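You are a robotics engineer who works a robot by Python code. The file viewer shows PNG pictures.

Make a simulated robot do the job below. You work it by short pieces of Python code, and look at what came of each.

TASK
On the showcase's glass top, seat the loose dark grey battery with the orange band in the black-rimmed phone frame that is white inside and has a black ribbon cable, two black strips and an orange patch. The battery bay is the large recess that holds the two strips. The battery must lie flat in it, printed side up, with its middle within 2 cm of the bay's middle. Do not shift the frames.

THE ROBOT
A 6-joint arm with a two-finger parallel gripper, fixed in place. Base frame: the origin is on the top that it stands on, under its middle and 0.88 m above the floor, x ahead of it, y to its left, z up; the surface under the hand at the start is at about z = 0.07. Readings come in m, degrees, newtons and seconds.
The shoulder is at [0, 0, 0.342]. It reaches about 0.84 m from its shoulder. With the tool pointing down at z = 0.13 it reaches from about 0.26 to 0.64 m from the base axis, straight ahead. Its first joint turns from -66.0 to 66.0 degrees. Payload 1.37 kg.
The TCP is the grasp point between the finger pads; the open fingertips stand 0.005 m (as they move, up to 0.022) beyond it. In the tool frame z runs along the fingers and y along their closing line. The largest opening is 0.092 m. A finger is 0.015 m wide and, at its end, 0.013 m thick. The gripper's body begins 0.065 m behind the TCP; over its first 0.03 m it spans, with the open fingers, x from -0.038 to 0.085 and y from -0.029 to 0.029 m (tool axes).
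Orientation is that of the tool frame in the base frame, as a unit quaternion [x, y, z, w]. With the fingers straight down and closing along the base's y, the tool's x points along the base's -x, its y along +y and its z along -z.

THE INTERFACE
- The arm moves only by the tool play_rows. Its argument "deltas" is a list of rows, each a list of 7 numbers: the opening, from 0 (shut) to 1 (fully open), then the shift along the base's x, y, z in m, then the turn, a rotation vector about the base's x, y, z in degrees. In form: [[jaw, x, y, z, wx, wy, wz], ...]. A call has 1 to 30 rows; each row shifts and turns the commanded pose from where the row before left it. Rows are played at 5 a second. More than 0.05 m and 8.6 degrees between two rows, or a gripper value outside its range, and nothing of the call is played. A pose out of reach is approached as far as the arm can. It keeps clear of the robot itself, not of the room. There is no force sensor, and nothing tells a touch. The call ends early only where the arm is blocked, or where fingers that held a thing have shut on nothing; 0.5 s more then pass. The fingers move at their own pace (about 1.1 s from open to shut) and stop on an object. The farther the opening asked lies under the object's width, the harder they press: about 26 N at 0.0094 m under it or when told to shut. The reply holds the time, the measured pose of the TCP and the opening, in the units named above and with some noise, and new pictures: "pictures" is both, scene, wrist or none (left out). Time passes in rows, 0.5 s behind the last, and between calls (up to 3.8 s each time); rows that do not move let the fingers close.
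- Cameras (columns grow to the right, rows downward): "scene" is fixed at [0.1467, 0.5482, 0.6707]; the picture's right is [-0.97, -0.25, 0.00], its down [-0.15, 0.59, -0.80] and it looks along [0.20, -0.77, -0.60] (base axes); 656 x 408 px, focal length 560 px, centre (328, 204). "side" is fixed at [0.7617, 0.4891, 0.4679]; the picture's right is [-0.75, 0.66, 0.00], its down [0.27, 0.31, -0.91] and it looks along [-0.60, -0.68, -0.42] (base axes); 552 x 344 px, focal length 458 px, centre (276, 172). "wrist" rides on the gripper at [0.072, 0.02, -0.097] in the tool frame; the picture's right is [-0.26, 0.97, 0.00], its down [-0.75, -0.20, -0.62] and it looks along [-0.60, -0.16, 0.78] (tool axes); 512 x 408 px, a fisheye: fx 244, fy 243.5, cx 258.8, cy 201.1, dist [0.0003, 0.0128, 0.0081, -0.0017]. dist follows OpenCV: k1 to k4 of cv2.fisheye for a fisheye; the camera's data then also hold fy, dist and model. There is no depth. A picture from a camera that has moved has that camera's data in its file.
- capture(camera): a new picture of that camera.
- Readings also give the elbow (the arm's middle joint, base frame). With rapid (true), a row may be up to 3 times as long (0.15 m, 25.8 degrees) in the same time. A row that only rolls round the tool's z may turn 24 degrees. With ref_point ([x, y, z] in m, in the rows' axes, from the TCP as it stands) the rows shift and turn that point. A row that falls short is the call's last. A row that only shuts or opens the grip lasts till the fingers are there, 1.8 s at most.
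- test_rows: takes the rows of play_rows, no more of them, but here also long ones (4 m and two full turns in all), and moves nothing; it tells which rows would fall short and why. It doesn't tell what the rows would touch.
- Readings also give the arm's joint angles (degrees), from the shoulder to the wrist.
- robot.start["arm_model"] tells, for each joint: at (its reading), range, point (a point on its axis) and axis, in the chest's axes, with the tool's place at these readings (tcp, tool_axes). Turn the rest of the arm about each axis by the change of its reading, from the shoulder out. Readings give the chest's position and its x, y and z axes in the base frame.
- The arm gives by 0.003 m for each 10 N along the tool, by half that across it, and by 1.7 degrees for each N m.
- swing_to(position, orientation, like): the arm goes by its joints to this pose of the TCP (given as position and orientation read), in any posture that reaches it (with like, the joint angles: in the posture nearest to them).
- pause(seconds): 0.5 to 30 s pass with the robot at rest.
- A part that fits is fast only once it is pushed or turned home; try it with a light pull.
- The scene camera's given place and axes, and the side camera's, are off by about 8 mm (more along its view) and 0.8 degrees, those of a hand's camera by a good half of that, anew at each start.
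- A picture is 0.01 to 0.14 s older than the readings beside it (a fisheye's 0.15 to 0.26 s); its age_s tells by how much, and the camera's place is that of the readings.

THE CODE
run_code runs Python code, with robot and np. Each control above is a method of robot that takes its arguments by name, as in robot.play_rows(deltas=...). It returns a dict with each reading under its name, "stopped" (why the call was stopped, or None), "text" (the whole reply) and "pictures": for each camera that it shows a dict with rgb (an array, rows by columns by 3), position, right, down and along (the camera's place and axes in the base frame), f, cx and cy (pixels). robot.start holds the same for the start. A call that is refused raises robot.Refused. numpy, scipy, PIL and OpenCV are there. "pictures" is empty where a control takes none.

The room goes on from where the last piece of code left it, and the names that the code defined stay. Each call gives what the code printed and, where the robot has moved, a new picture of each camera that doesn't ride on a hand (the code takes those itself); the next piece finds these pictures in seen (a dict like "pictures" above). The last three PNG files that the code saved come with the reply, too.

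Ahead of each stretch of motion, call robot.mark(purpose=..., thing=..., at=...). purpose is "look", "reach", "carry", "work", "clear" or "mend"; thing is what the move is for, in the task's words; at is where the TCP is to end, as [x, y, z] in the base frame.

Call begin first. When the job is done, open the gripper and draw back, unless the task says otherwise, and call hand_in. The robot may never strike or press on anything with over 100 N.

Request:
begin()

```text
The code runs in /workdir/runs/start0.
time: 0.0
position: [0.4561, -0.1125, 0.2878]
orientation: [0.0, 1.0, 0.001, 0.0]
width: 0.0919
joint angles: [14.0, 33.9, 0.0, 92.0, 0.0, 54.0, -14.0]
elbow: [0.2205, -0.0535, 0.6207]
chest position: [0.001, -0.0001, 0.3425]
chest axes: [[1.0, 0.0, 0.0], [0.0, 1.0, 0.0], [0.0, 0.0, 1.0]]
at 0 s; pictures: scene, side
```

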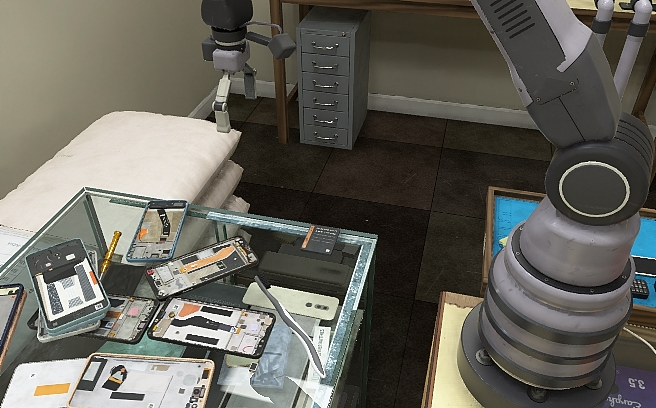

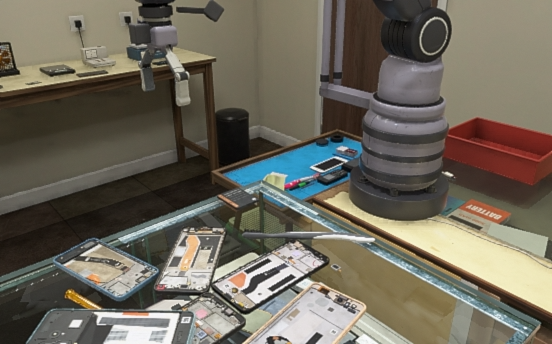

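```python
from PIL import Image
import cv2, json
s=robot.start
print({k:v for k,v in s.items() if k not in('pictures',)})
for k,p in s['pictures'].items(): print(k,{a:b for a,b in p.items() if a!='rgb'})
w=robot.capture(camera='wrist')
print({k:v for k,v in w.items() if k not in('pictures',)})
W0=w['pictures']['wrist']
print({a:b for a,b in W0.items() if a!='rgb'})
def crop(p,box,sc,name):
    im=Image.fromarray(np.asarray(p['rgb'] if isinstance(p,dict) else p).astype(np.uint8)).crop(box)
    im=im.resize((im.width*sc,im.height*sc),Image.LANCZOS); im.save(name)
crop(W0,(0,0,512,408),2,'w0.png')
crop(s['pictures']['scene'],(120,190,400,400),4,'sc.png')
crop(s['pictures']['side'],(140,170,400,344),4,'si.png')
```

```text
{'stopped': None, 'text': 'time: 0.0\nposition: [0.4561, -0.1125, 0.2878]\norientation: [0.0, 1.0, 0.001, 0.0]\nwidth: 0.0919\njoint angles: [14.0, 33.9, 0.0, 92.0, 0.0, 54.0, -14.0]\nelbow: [0.2205, -0.0535, 0.6207]\nchest position: [0.001, -0.0001, 0.3425]\nchest axes: [[1.0, 0.0, 0.0], [0.0, 1.0, 0.0], [0.0, 0.0, 1.0]]', 'time': 0.0, 'position': [0.4561, -0.1125, 0.2878], 'orientation': [0.0, 1.0, 0.001, 0.0], 'width': 0.0919, 'joint angles': [14.0, 33.9, 0.0, 92.0, 0.0, 54.0, -14.0], 'elbow': [0.2205, -0.0535, 0.6207], 'chest position': [0.001, -0.0001, 0.3425], 'chest axes': [[1.0, 0.0, 0.0], [0.0, 1.0, 0.0], [0.0, 0.0, 1.0]], 'arm_model': {'at': [13.98, 33.9, 0.0, 92.02, -0.02, 54.02, -13.97], 'range': [[-64.0, 64.0], [-84.0, 118.0], [0.0, 0.0], [2.0, 147.0], [-164.0, 164.0], [-115.0, 115.0], [-172.0, 172.0]], 'point': [[0.0, 0.0, -0.122], [0.0, 0.0, 0.0], [0.0582, -0.0145, 0.0893], [0.2185, -0.0544, 0.2805], [0.3067, -0.0764, 0.2523], [0.4572, -0.1138, 0.14], [0.4572, -0.1139, 0.072]], 'axis': [[0.0, 0.0, -1.0], [0.2416, 0.9704, 0.0], [0.0, 0.0, 0.0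], [0.2416, 0.9704, 0.0], [0.7858, -0.1957, -0.5867], [0.2414, 0.9704, -0.0003], [0.001, -0.0005, -1.0]], 'slides': [False, False, False, False, False, False, False], 'tcp': [0.4574, -0.1139, -0.054], 'tool_axes': [[-1.0, -0.0001, -0.001], [-0.0001, 1.0, -0.0005], [0.001, -0.0005, -1.0]]}}
scene {'position': array([0.1467, 0.5482, 0.6707]), 'right': array([-0.9692, -0.2462,  0.    ]), 'down': array([-0.1489,  0.586 , -0.7965]), 'along': array([ 0.1961, -0.772 , -0.6046]), 'f': 560.5, 'cx': 328.0, 'cy': 204.0, 'age_s': 0.114}
wrist {'position': array([ 0.3858, -0.094 ,  0.3847]), 'right': array([ 2.614e-01,  9.652e-01, -2.000e-04]), 'down': array([ 0.7521, -0.2035,  0.6268]), 'along': array([ 0.605 , -0.164 , -0.7792]), 'f': 244.0, 'cx': 258.8, 'cy': 201.1, 'fy': 243.5, 'dist': array([ 0.0003,  0.0128,  0.0081, -0.0017]), 'model': 'fisheye', 'age_s': 0.235}
side {'position': array([0.7617, 0.4891, 0.4679]), 'right': array([-0.7507,  0.6606,  0.    ]), 'down': array([ 0.2742,  0.3116, -0.9098]), 'along': array([-0.601 , -0.683 , -0.4151]), 'f': 458.3, 'cx': 276.0, 'cy': 172.0, 'age_s': 0.104}
{'stopped': None, 'text': 'taken', 'taken': ''}
{'position': array([ 0.3858, -0.094 ,  0.3847]), 'right': array([ 2.614e-01,  9.652e-01, -2.000e-04]), 'down': array([ 0.7521, -0.2035,  0.6268]), 'along': array([ 0.605 , -0.164 , -0.7792]), 'f': 244.0, 'cx': 258.8, 'cy': 201.1, 'fy': 243.5, 'dist': array([ 0.0003,  0.0128,  0.0081, -0.0017]), 'model': 'fisheye', 'age_s': 0.235}
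at 0 s; pictures: w0.png, sc.png, si.png
```

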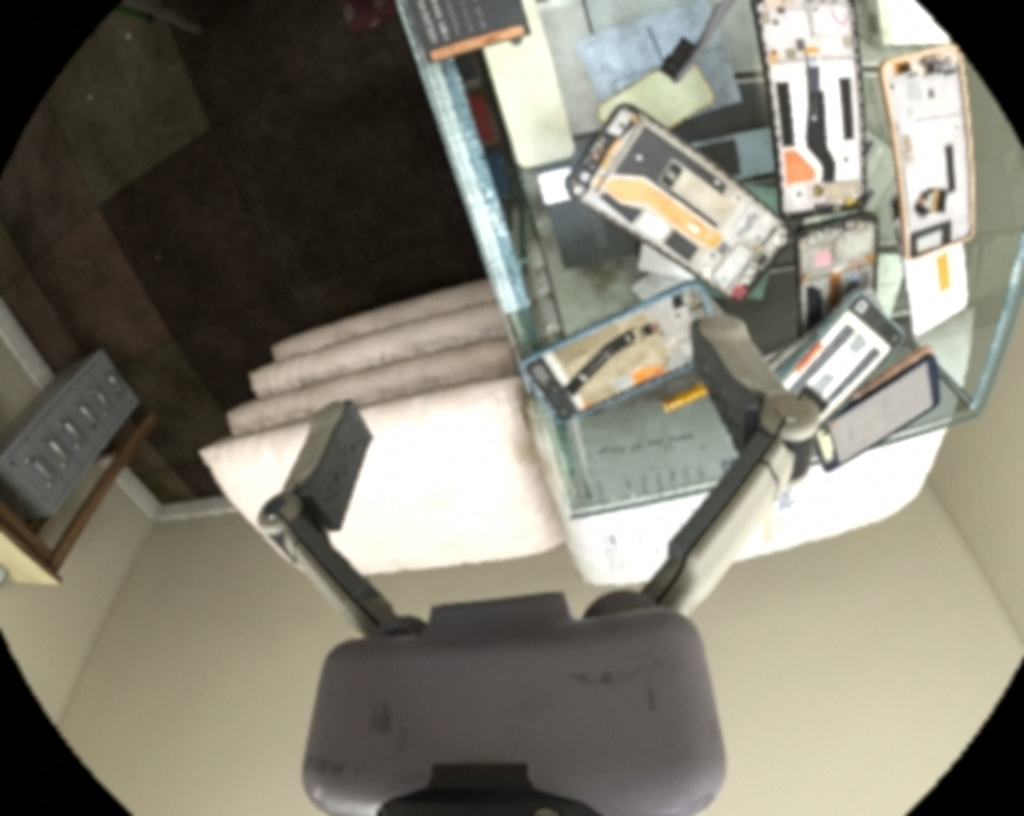

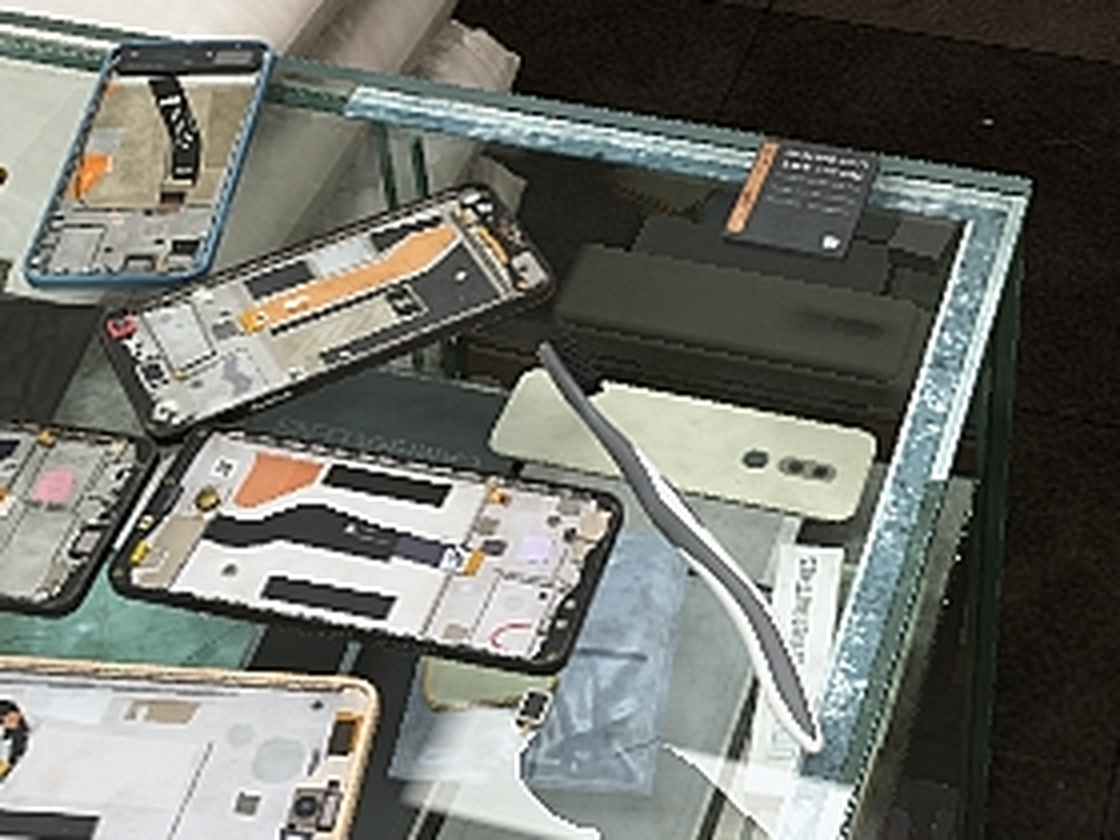

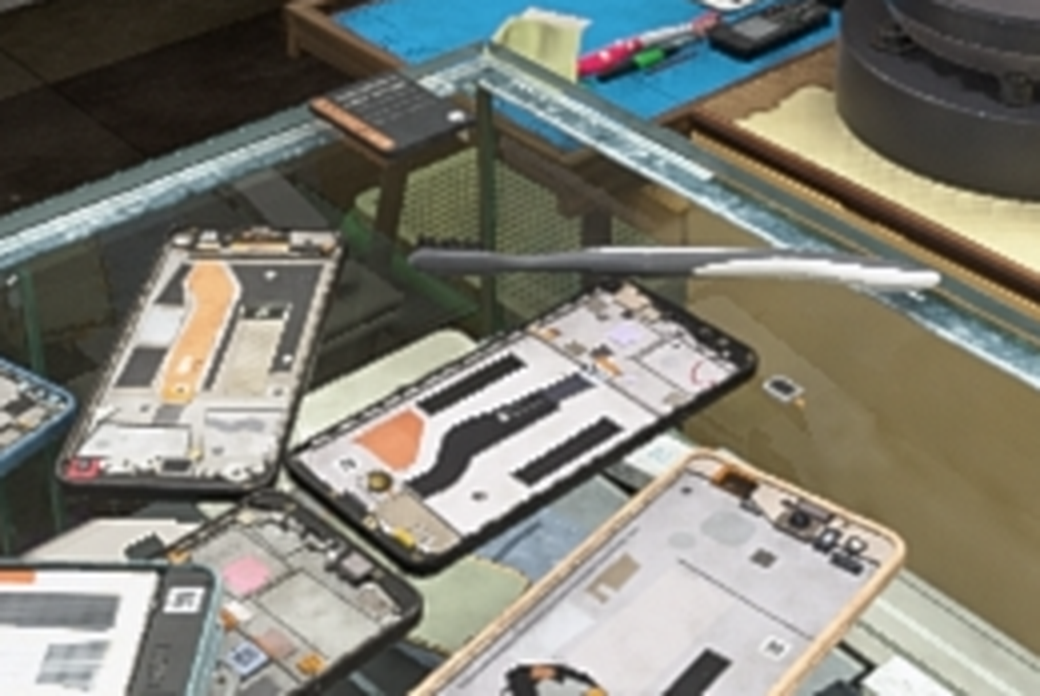

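```python
SC=s['pictures']['scene'];SI=s['pictures']['side']
def ray(p,u,v):
    if p.get('model')=='fisheye':
        K=np.array([[p['f'],0,p['cx']],[0,p['fy'],p['cy']],[0,0,1.]])
        x=(u-p['cx'])/p['f'];y=(v-p['cy'])/p['fy'];td=np.hypot(x,y);t=td;k=p['dist']
        for i in range(20):
            t-= (t*(1+k[0]*t**2+k[1]*t**4+k[2]*t**6+k[3]*t**8)-td)/(1+3*k[0]*t**2+5*k[1]*t**4+7*k[2]*t**6+9*k[3]*t**8)
        c=np.array([np.sin(t)*x/max(td,1e-9),np.sin(t)*y/max(td,1e-9),np.cos(t)])
    else: c=np.array([(u-p['cx'])/p['f'],(v-p['cy'])/p['f'],1])
    d=c[0]*np.array(p['right'])+c[1]*np.array(p['down'])+c[2]*np.array(p['along'])
    return np.array(p['position']),d/np.linalg.norm(d)
def proj(p,X):
    d=np.array(X)-p['position'];c=np.array([d@p['right'],d@p['down'],d@p['along']])
    if p.get('model')=='fisheye':
        r=np.hypot(c[0],c[1]);t=np.arctan2(r,c[2]);k=p['dist'];td=t*(1+k[0]*t**2+k[1]*t**4+k[2]*t**6+k[3]*t**8)
        return np.array([p['cx']+p['f']*td*c[0]/r,p['cy']+p['fy']*td*c[1]/r])
    return np.array([p['cx']+p['f']*c[0]/c[2],p['cy']+p['f']*c[1]/c[2]])
def onz(p,u,v,z):
    o,d=ray(p,u,v);return o+d*(z-o[2])/d[2]
def tri(*obs):
    A=np.zeros((3,3));b=np.zeros(3);R=[ray(*o) for o in obs]
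    for o,d in R:
        M=np.eye(3)-np.outer(d,d);A+=M;b+=M@o
    X=np.linalg.solve(A,b)
    return X,[float(np.linalg.norm(np.cross(X-o,d))) for o,d in R]
np.set_printoptions(precision=4,suppress=True)
def avg(cam,n=8):
    ps=[robot.capture(camera=cam)['pictures'][cam] for i in range(n)]
    p=dict(ps[-1]);p['rgb']=np.mean([q['rgb'].astype(float) for q in ps],0)
    for k in('position','right','down','along'):p[k]=np.mean([q[k] for q in ps],0)
    return p
SC=avg('scene');SI=avg('side');W0=avg('wrist')
crop(SC,(290,210,354,266),16,'a.png')
crop(SI,(205,178,277,222),14,'b.png')
crop(W0,(190,0,290,50),10,'c.png')
```

```text
at 0 s; pictures: a.png, b.png, c.png
```

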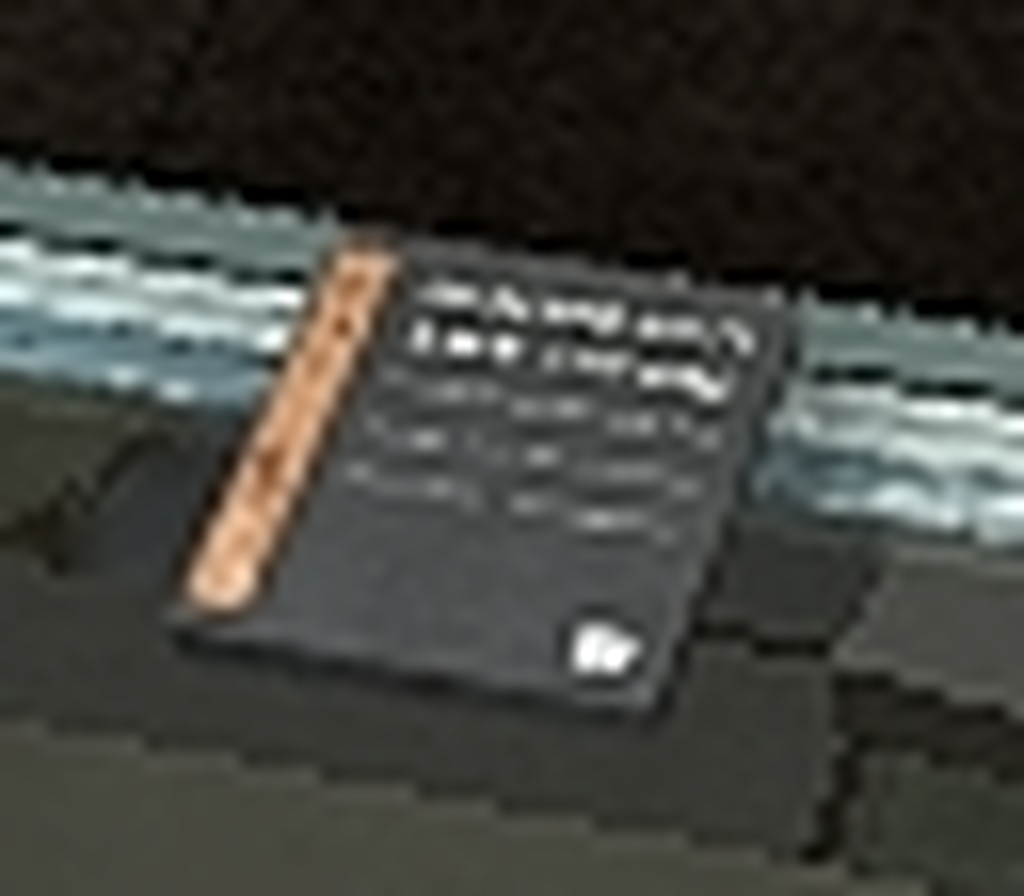

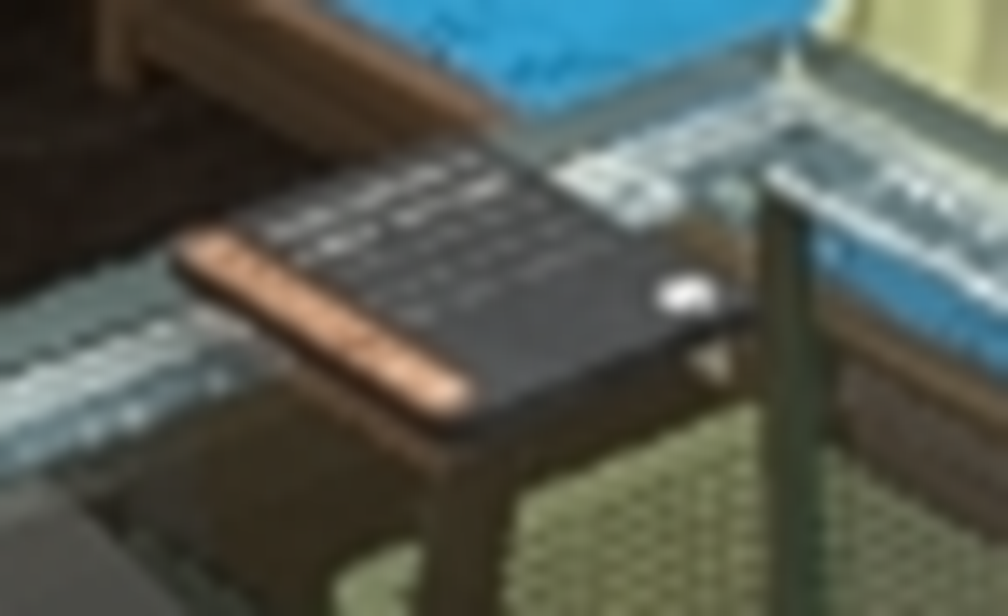

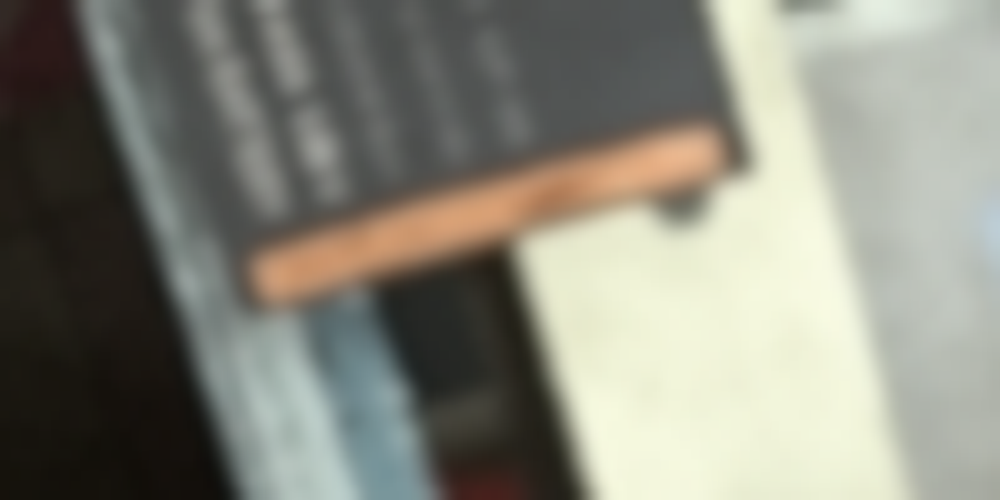

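```python
crop(SC,(140,285,284,365),8,'a.png')
crop(SI,(204,232,336,320),8,'b.png')
crop(W0,(360,0,460,120),8,'c.png')
```

```text
at 0 s; pictures: a.png, b.png, c.png
```

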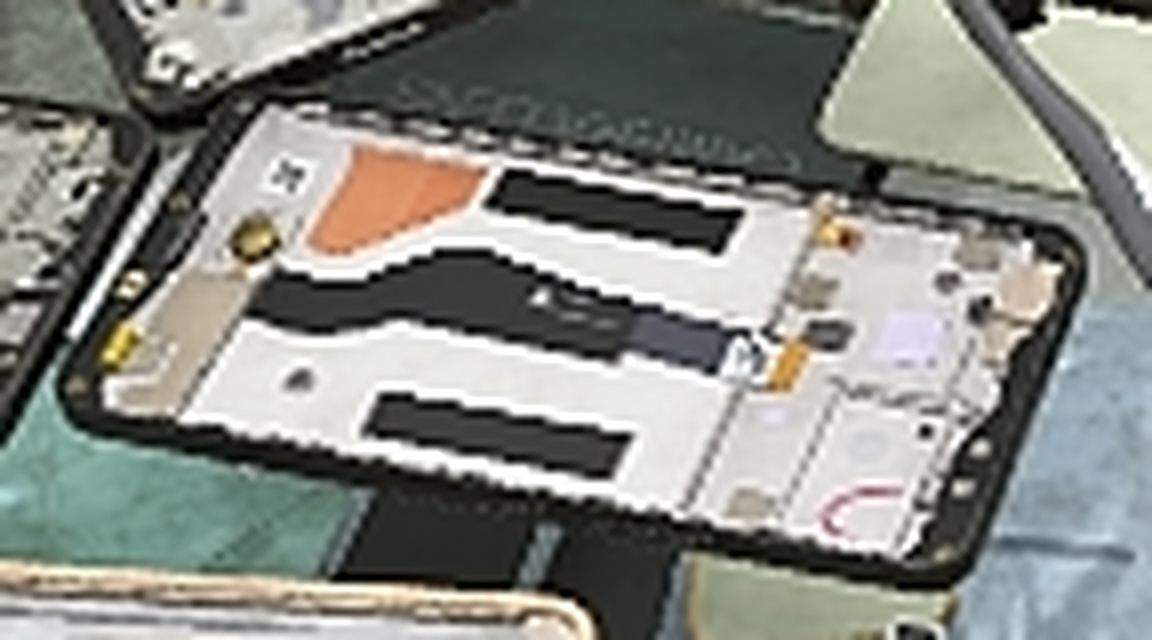

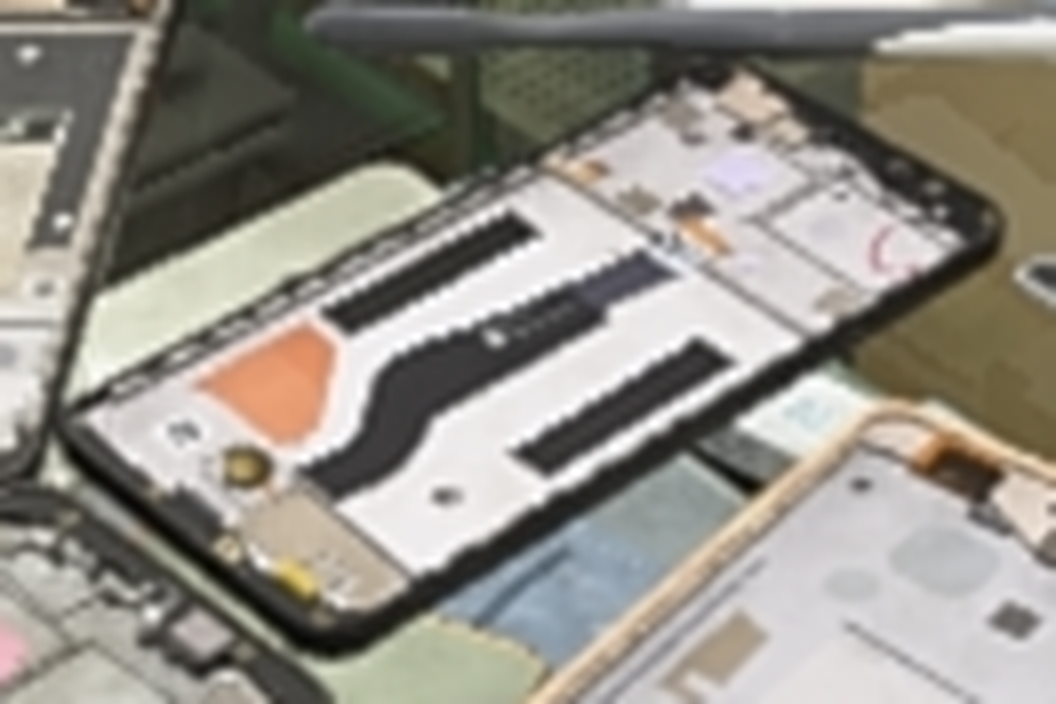

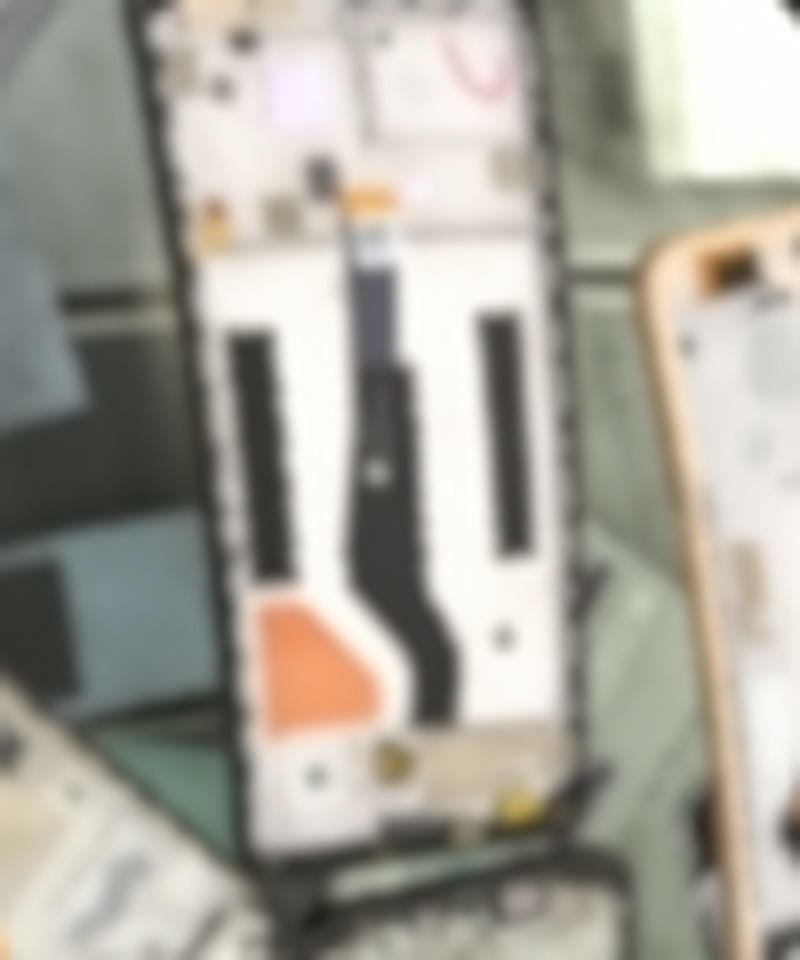

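```python
from scipy.optimize import least_squares
from scipy.spatial.transform import Rotation as Rot
def cv(x0,y0,sc,pts): return {k:(x0+v[0]/sc,y0+v[1]/sc) for k,v in pts.items()}
names=['A1','A2','A3','A4','B1','B2','B3','B4','dot','screw','gold','purple','qr']
obs={'SC':cv(140,285,8,dict(zip(names,[(505,166),(748,208),(724,256),(482,207),(382,391),(637,433),(612,480),(360,432),(541,297),(299,379),(254,238),(912,337),(288,177)]))),
'SI':cv(204,232,8,dict(zip(names,[(322,312),(511,209),(541,232),(350,336),(510,453),(700,336),(737,362),(546,478),(494,338),(447,495),(247,467),(738,172),(185,432)]))),
'W0':cv(360,0,8,dict(zip(names,[(253,584),(227,330),(273,328),(298,581),(498,558),(476,314),(517,311),(535,554),(377,472),(504,637),(393,762),(298,95),(317,776)])))}
obs['SC'].update(cv(290,210,16,dict(o1=(365,252),o2=(215,605),bq=(603,650),c1=(340,228),c2=(805,298),c3=(655,705),c4=(172,618))))
obs['SI'].update(cv(205,178,14,dict(o1=(200,238),o2=(455,403),bq=(686,294),c1=(170,245),c2=(465,135),c3=(755,300),c4=(445,422))))
obs['W0'].update(cv(190,0,10,dict(o1=(255,282),o2=(722,148),c1=(245,318),c4=(752,170))))
cams={'SC':SC,'SI':SI,'W0':W0}
for n in obs['SC']:
    X,e=tri(*[(cams[c],*obs[c][n]) for c in cams if n in obs[c]]);print(n,X,np.round(e,4))
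def adj(p,q):
    # q: shift and turn in camera's own axes
    Rm=np.array([p['right'],p['down'],p['along']]).T
    R2=Rm@Rot.from_rotvec(q[3:6]).as_matrix()
    r=dict(p);r['position']=p['position']+Rm@q[:3];r['right'],r['down'],r['along']=R2.T;return r
def bundle(cams,obs,verbose=True):
    ns=[n for n in dict.fromkeys(sum([list(o) for o in obs.values()],[])) if sum(n in obs[c] for c in cams)>=2]
    X0=np.array([tri(*[(cams[c],*obs[c][n]) for c in cams if n in obs[c]])[0] for n in ns])
    ws=[c for c in cams if c[0]=='W']
    n0=18+6*len(ws)
    def mk(x):
        C={}
        for c in cams:
            if c=='SC':C[c]=adj(cams[c],x[:6])
            elif c=='SI':C[c]=adj(cams[c],x[6:12])
            else:
                i=ws.index(c);C[c]=adj(cams[c],x[12:18]+x[18+6*i:24+6*i])
        return C
    sig=np.r_[[.005,.005,.008],[np.radians(.5)]*3,[.005,.005,.008],[np.radians(.5)]*3,[.003,.003,.004],[np.radians(.3)]*3,np.tile([.0005]*3+[np.radians(.08)]*3,len(ws))]
    def f(x):
        C=mk(x);X=x[n0:].reshape(-1,3);r=[x[:n0]/sig]
        for c in C:
            for n,uv in obs[c].items():
                if n in ns: r.append((proj(C[c],X[ns.index(n)])-uv)/0.5)
        return np.concatenate(r)
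    r=least_squares(f,np.r_[np.zeros(n0),X0.ravel()],x_scale=0.01)
    cov=np.linalg.inv(r.jac.T@r.jac);sd=np.sqrt(np.diag(cov))
    P=dict(zip(ns,r.x[n0:].reshape(-1,3)))
    if verbose:
        print('cost',r.cost,len(r.fun),r.x[:18])
        for i,n in enumerate(ns):print(n,P[n],sd[n0+3*i:n0+3*i+3])
    return mk(r.x),P,r.x
C,P,xx=bundle(cams,obs)
```

```text
A1 [0.4541 0.0664 0.0793] [0.0033 0.0043 0.0068]
A2 [0.4101 0.0654 0.0793] [0.0046 0.0043 0.0079]
A3 [0.4105 0.0746 0.0783] [0.0044 0.0042 0.0078]
A4 [0.4544 0.0752 0.0789] [0.0034 0.004  0.0067]
B1 [0.4537 0.1168 0.0784] [0.0034 0.004  0.0066]
B2 [0.4098 0.1147 0.0782] [0.0043 0.0046 0.008 ]
B3 [0.4098 0.124  0.0776] [0.0039 0.0047 0.0078]
B4 [0.4535 0.1253 0.0782] [0.0033 0.0042 0.0067]
dot [0.4364 0.092  0.0789] [0.0038 0.0042 0.0072]
screw [0.4681 0.1179 0.0785] [0.0032 0.0041 0.0065]
gold [0.4887 0.0924 0.0802] [0.0031 0.0037 0.0061]
purple [0.3724 0.0847 0.0786] [0.0043 0.005  0.0083]
qr [0.4901 0.0772 0.079 ] [0.0031 0.0036 0.006 ]
o1 [ 0.3529 -0.1384  0.0822] [0.0057 0.0045 0.0095]
o2 [ 0.353  -0.0832  0.0808] [0.0057 0.0044 0.0093]
bq [ 0.3084 -0.0865  0.0811] [0.0006 0.0006]
c1 [ 0.3564 -0.1408  0.0821] [0.0059 0.0048 0.0098]
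c2 [ 0.3014 -0.1433  0.0809] [0.0011 0.0011]
c3 [ 0.3017 -0.0808  0.0803] [0.0007 0.0007]
c4 [ 0.3565 -0.0806  0.0806] [0.0056 0.0044 0.0092]
cost 7.845110736342152 138 [-0.0054  0.001   0.0045 -0.0026 -0.0052 -0.0011  0.0004  0.0024 -0.0033
 -0.0059 -0.0108 -0.0011 -0.0015 -0.0008 -0.0041  0.0011 -0.0005  0.0016]
A1 [0.4592 0.0685 0.075 ] [0.0032 0.003  0.0047]
A2 [0.4149 0.0672 0.0753] [0.0031 0.003  0.0048]
A3 [0.4152 0.0766 0.0745] [0.0031 0.003  0.0047]
A4 [0.4595 0.0775 0.0748] [0.0032 0.003  0.0047]
B1 [0.4585 0.1194 0.075 ] [0.0032 0.0031 0.0046]
B2 [0.4142 0.1169 0.0749] [0.0031 0.0031 0.0047]
B3 [0.4142 0.1263 0.0745] [0.0031 0.0031 0.0047]
B4 [0.4582 0.128  0.0749] [0.0032 0.0031 0.0046]
dot [0.4412 0.0943 0.0752] [0.0031 0.003  0.0047]
screw [0.473  0.1206 0.075 ] [0.0032 0.0031 0.0046]
gold [0.4941 0.0951 0.0762] [0.0033 0.0031 0.0046]
purple [0.3767 0.0863 0.0751] [0.0031 0.003  0.0048]
qr [0.4956 0.0797 0.0747] [0.0033 0.003  0.0047]
o1 [ 0.3578 -0.1405  0.0756] [0.0033 0.0037 0.0058]
o2 [ 0.3578 -0.0838  0.0752] [0.0032 0.0033 0.0054]
bq [ 0.3188 -0.0869  0.0755] [0.0033 0.0036 0.0056]
c1 [ 0.3615 -0.143   0.0753] [0.0033 0.0037 0.0058]
c2 [ 0.3122 -0.1442  0.0749] [0.0034 0.004  0.0059]
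c3 [ 0.3121 -0.0812  0.0746] [0.0033 0.0036 0.0056]
c4 [ 0.3614 -0.0812  0.075 ] [0.0032 0.0033 0.0054]
at 0 s; pictures: none, as the robot has not moved
```

```python
def projv(p,X):
    d=X-p['position'];c=np.stack([d@p['right'],d@p['down'],d@p['along']],-1)
    if p.get('model')=='fisheye':
        r=np.hypot(c[...,0],c[...,1]);t=np.arctan2(r,c[...,2]);k=p['dist'];td=t*(1+k[0]*t**2+k[1]*t**4+k[2]*t**6+k[3]*t**8)
        return p['cx']+p['f']*td*c[...,0]/r,p['cy']+p['fy']*td*c[...,1]/r
    return p['cx']+p['f']*c[...,0]/c[...,2],p['cy']+p['f']*c[...,1]/c[...,2]
def ortho(p,x0,x1,y0,y1,z,name,ppm=5000,gain=1):
    xs=np.arange(x0,x1,1/ppm);ys=np.arange(y1,y0,-1/ppm)
    X=np.stack([*np.meshgrid(xs,ys),np.full((len(ys),len(xs)),z)],-1)
    u,v=projv(p,X)
    im=cv2.remap(np.asarray(p['rgb']).astype(np.float32),(u-.5).astype(np.float32),(v-.5).astype(np.float32),cv2.INTER_CUBIC)
    im=np.ascontiguousarray(np.clip(im*gain,0,255).astype(np.uint8))
    for x in np.arange(np.ceil(x0*100),x1*100):
        c=int(round((x/100-x0)*ppm));cv2.line(im,(c,0),(c,10),(255,0,0),1);cv2.putText(im,'%d'%(x*10),(c-14,24),0,.4,(255,255,0),1)
        for y in np.arange(np.ceil(y0*100),y1*100):
            r=int(round((y1-y/100)*ppm));cv2.circle(im,(c,r),1,(255,0,0),-1)
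    for y in np.arange(np.ceil(y0*100),y1*100):
        r=int(round((y1-y/100)*ppm));cv2.putText(im,'%d'%(y*10),(2,r+4),0,.4,(255,255,0),1)
    Image.fromarray(im).save(name)
for c,n in zip(C,'abc'):ortho(C[c],.33,.54,.04,.16,.075,n+'.png')
```

```text
at 0 s; pictures: a.png, b.png, c.png
```

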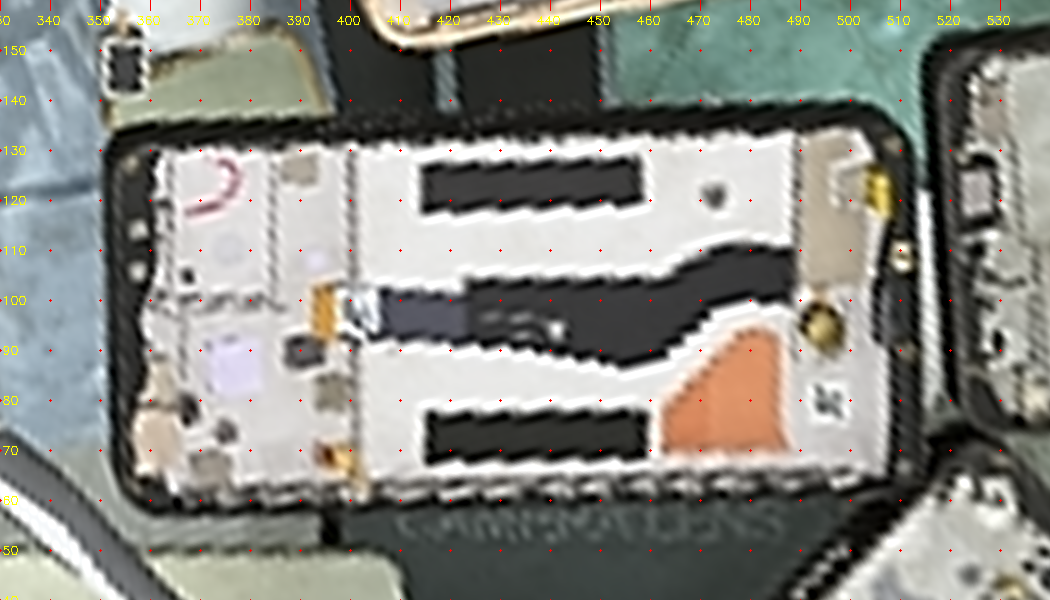

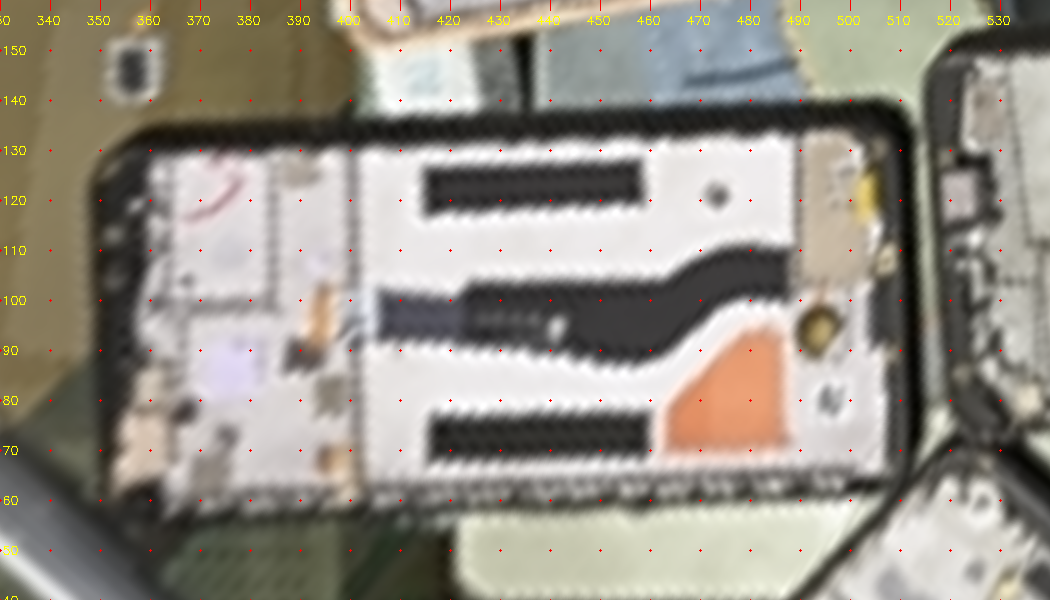

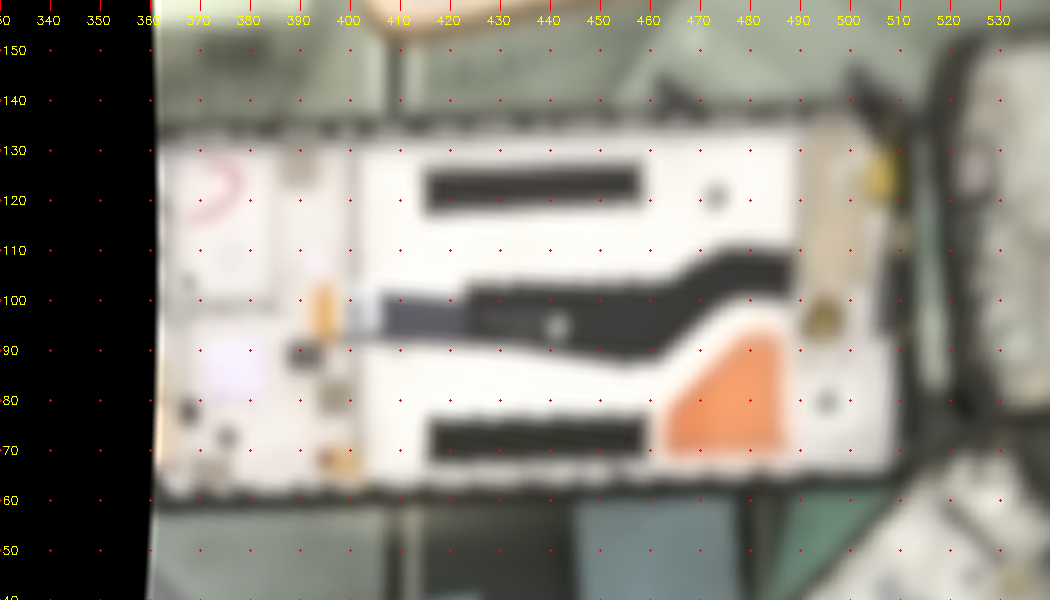

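```python
def mark_pts(p,box,sc,name,pts,gain=1):
    im=Image.fromarray(np.clip(np.asarray(p['rgb'])*gain,0,255).astype(np.uint8)).crop(box)
    im=np.array(im.resize((im.width*sc,im.height*sc),Image.BICUBIC))
    for X in pts:
        u=(proj(p,X)-box[:2])*sc;cv2.circle(im,(int(u[0]),int(u[1])),3,(255,0,0),-1)
    Image.fromarray(im).save(name)
T0=np.array(s['position'])
tips=[T0+[a*.0075,b*.046,-.005] for a in(-1,1) for b in(-1,1)]
mark_pts(W0,(120,140,420,290),4,'a.png',tips)
mark_pts(SC,(195,60,275,140),10,'b.png',tips)
mark_pts(SI,(125,45,205,115),10,'c.png',tips)
print(robot.test_rows(deltas=[[.72,.337-T0[0],0,.16-T0[2],0,0,90],[.72,0,0,-.07,0,0,0],[.5,0,0,.05,0,0,0],[.5,.1085,.211,0,0,0,1.5],[.5,0,0,-.045,0,0,0]])['text'])
```

```text
every row is in reach
at 0 s; pictures: scene, side, a.png, b.png, c.png
```

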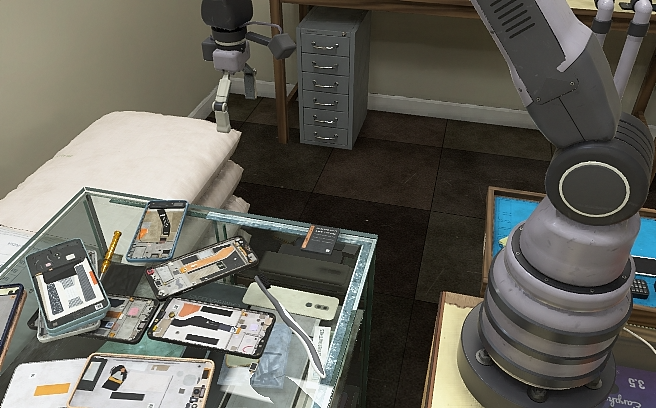

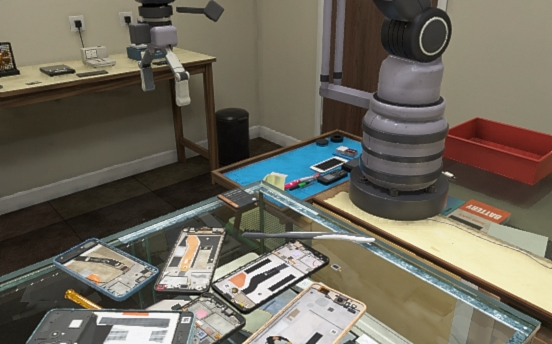

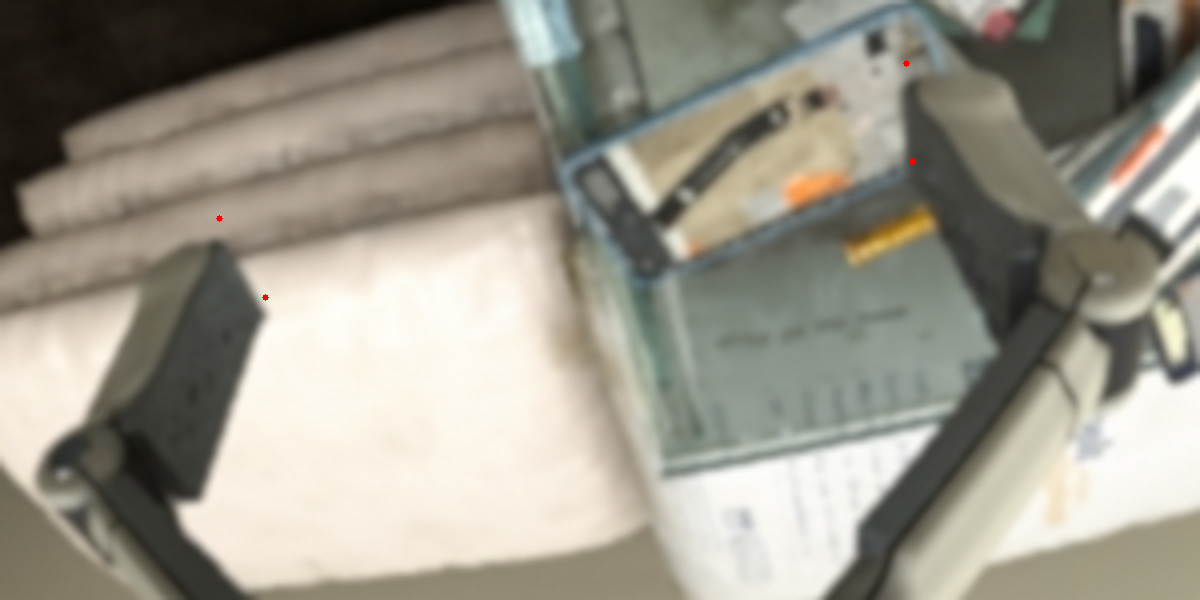

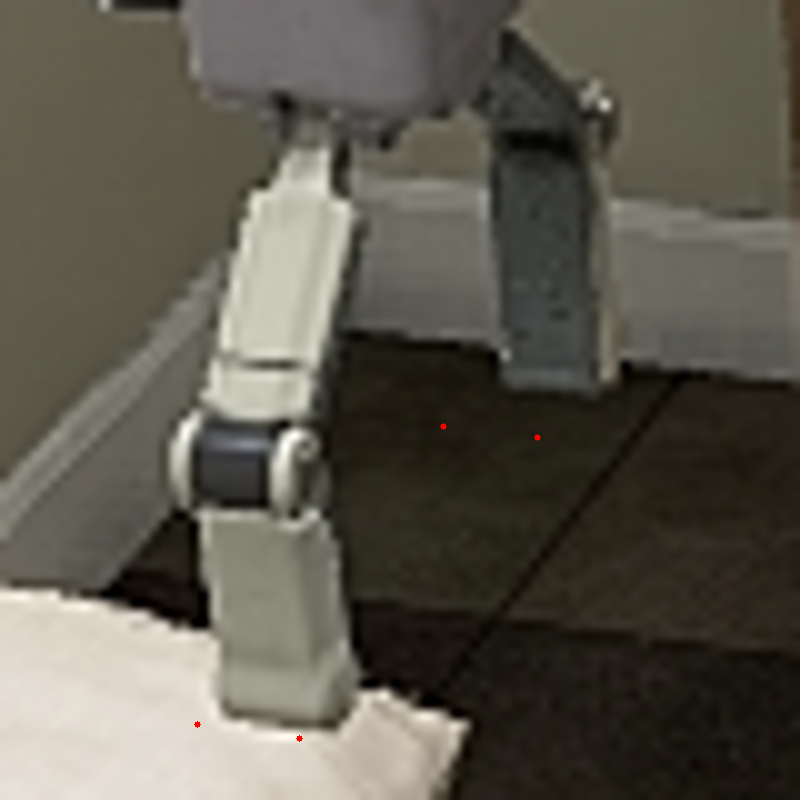

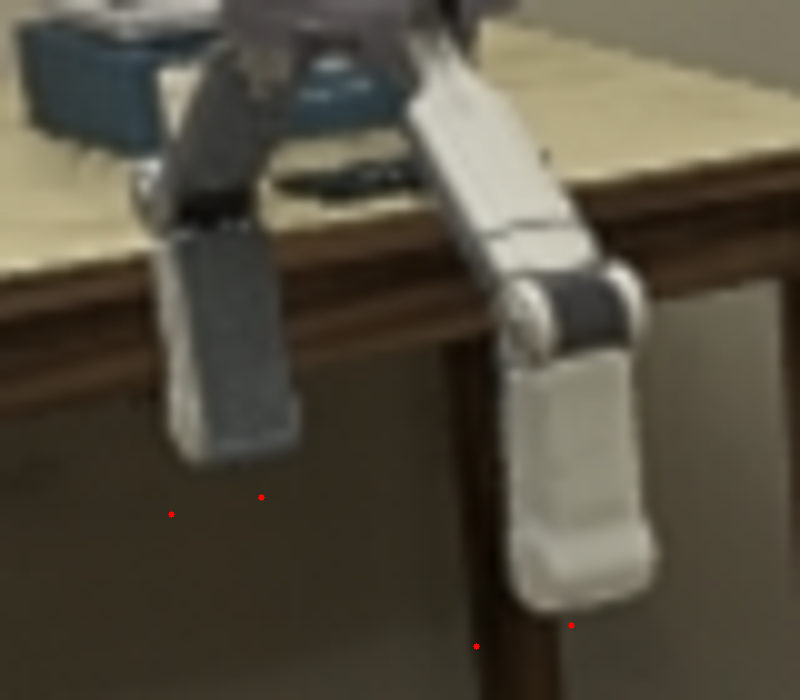

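```python
def prof(n):
    v=np.minimum(1,np.minimum(np.arange(n)+.7,n-np.arange(n)-.3)/3);return v/v.sum()
cmd=np.array([0.4565,-0.113,0.288]); log=[]
def go(to,jaw,n,turn=(0,0,0),jaw0=None):
    global cmd
    d=np.array(to)-cmd;pr=prof(n);cs=np.cumsum(pr)
    j0=jaw if jaw0 is None else jaw0
    rows=[[float(j0+(jaw-j0)*c),*map(float,d*k),*map(float,np.array(turn)*k)] for k,c in zip(pr,cs)]
    r=robot.play_rows(deltas=rows);cmd=np.array(to,float);log.append((cmd.copy(),r));print(r['text']);print('stopped',r['stopped']);return r
robot.mark(purpose='reach',thing='dark grey battery with the orange band',at=[0.337,-0.112,0.09])
r=go([0.337,-0.112,0.15],0.72,14,(0,0,90),jaw0=1)
W1=avg('wrist');SC1=avg('scene',4);SI1=avg('side',4)
print({a:b for a,b in W1.items() if a!='rgb'})
crop(W1,(0,0,512,408),2,'a.png')
```

```text
time: 3.1
position: [0.3377, -0.1122, 0.1497]
orientation: [-0.706, 0.708, -0.003, 0.002]
width: 0.0662
joint angles: [18.5, 38.1, 0.0, 125.2, 0.2, 16.4, -108.7]
elbow: [0.2346, -0.0792, 0.606]
joints allow a turn about the tool's z of: [280.0, -60.0]
chest position: [0.001, -0.0001, 0.3425]
chest axes: [[1.0, 0.0, 0.0], [0.0, 1.0, 0.0], [0.0, 0.0, 1.0]]
stopped None
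{'position': array([ 0.3164, -0.185 ,  0.2473]), 'right': array([-0.9647,  0.2635, -0.0065]), 'down': array([0.2012, 0.7522, 0.6275]), 'along': array([ 0.1703,  0.6039, -0.7787]), 'f': 244.0, 'cx': 258.8, 'cy': 201.1, 'fy': 243.5, 'dist': array([ 0.0003,  0.0128,  0.0081, -0.0017]), 'model': 'fisheye', 'age_s': 0.237}
at 3 s; pictures: scene, side, a.png
```

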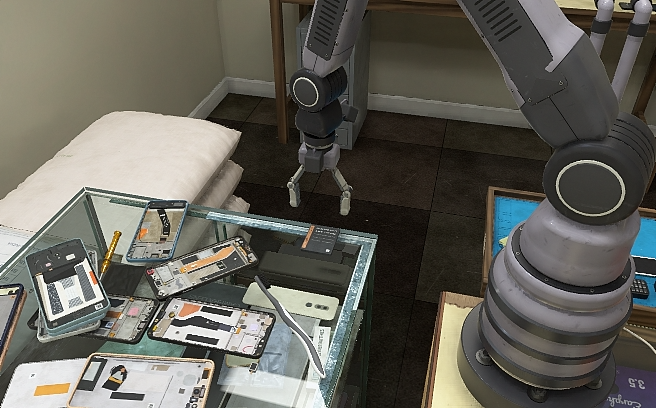

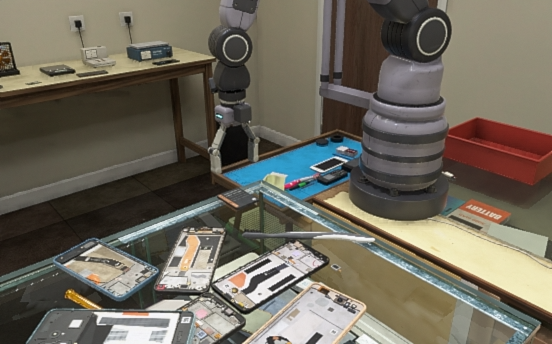

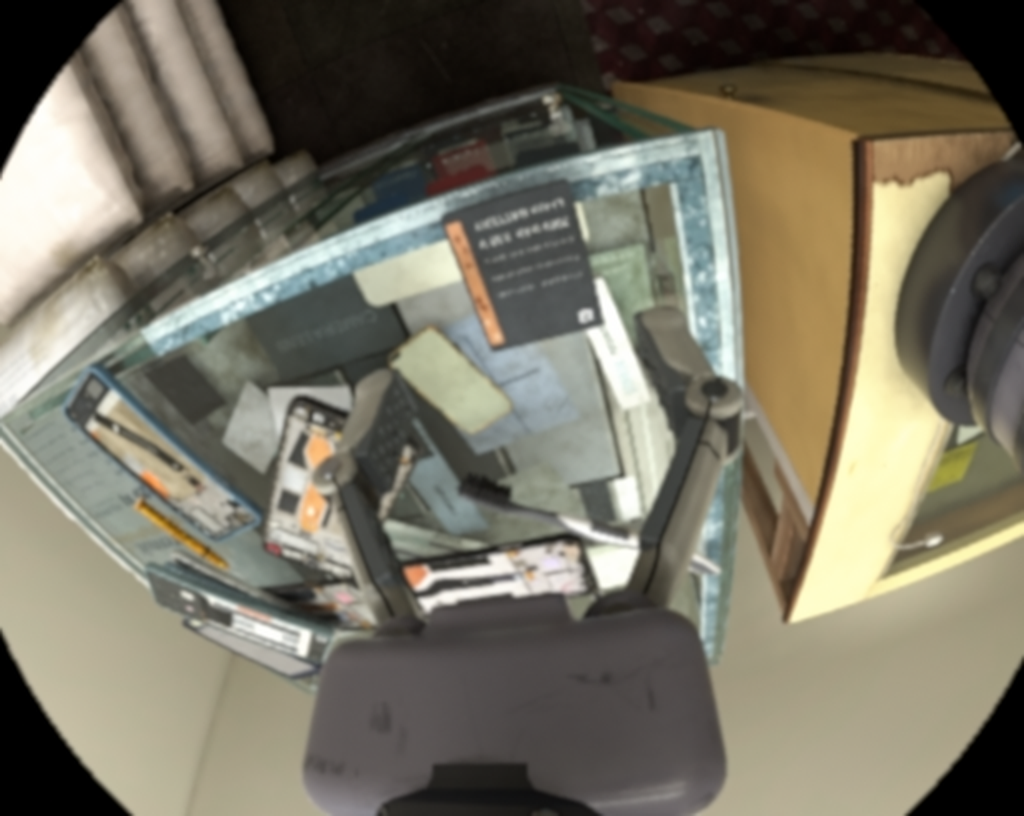

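```python
crop(W1,(210,80,320,185),9,'a.png')
crop(SC1,(275,160,365,260),10,'b.png')
crop(SI1,(195,120,285,215),10,'c.png')
for n in('c1','c2','c3','c4','bq','o1','o2'):print(n,(proj(W1,P[n])-[210,80])*9)
```

```text
c1 [ 51.3524 258.3609]
c2 [644.1637  84.7339]
c3 [797.6301 748.2786]
c4 [279.9417 866.3965]
bq [714.5606 715.5184]
o1 [103.3766 274.2821]
o2 [307.6366 835.994 ]
at 3 s; pictures: a.png, b.png, c.png
```

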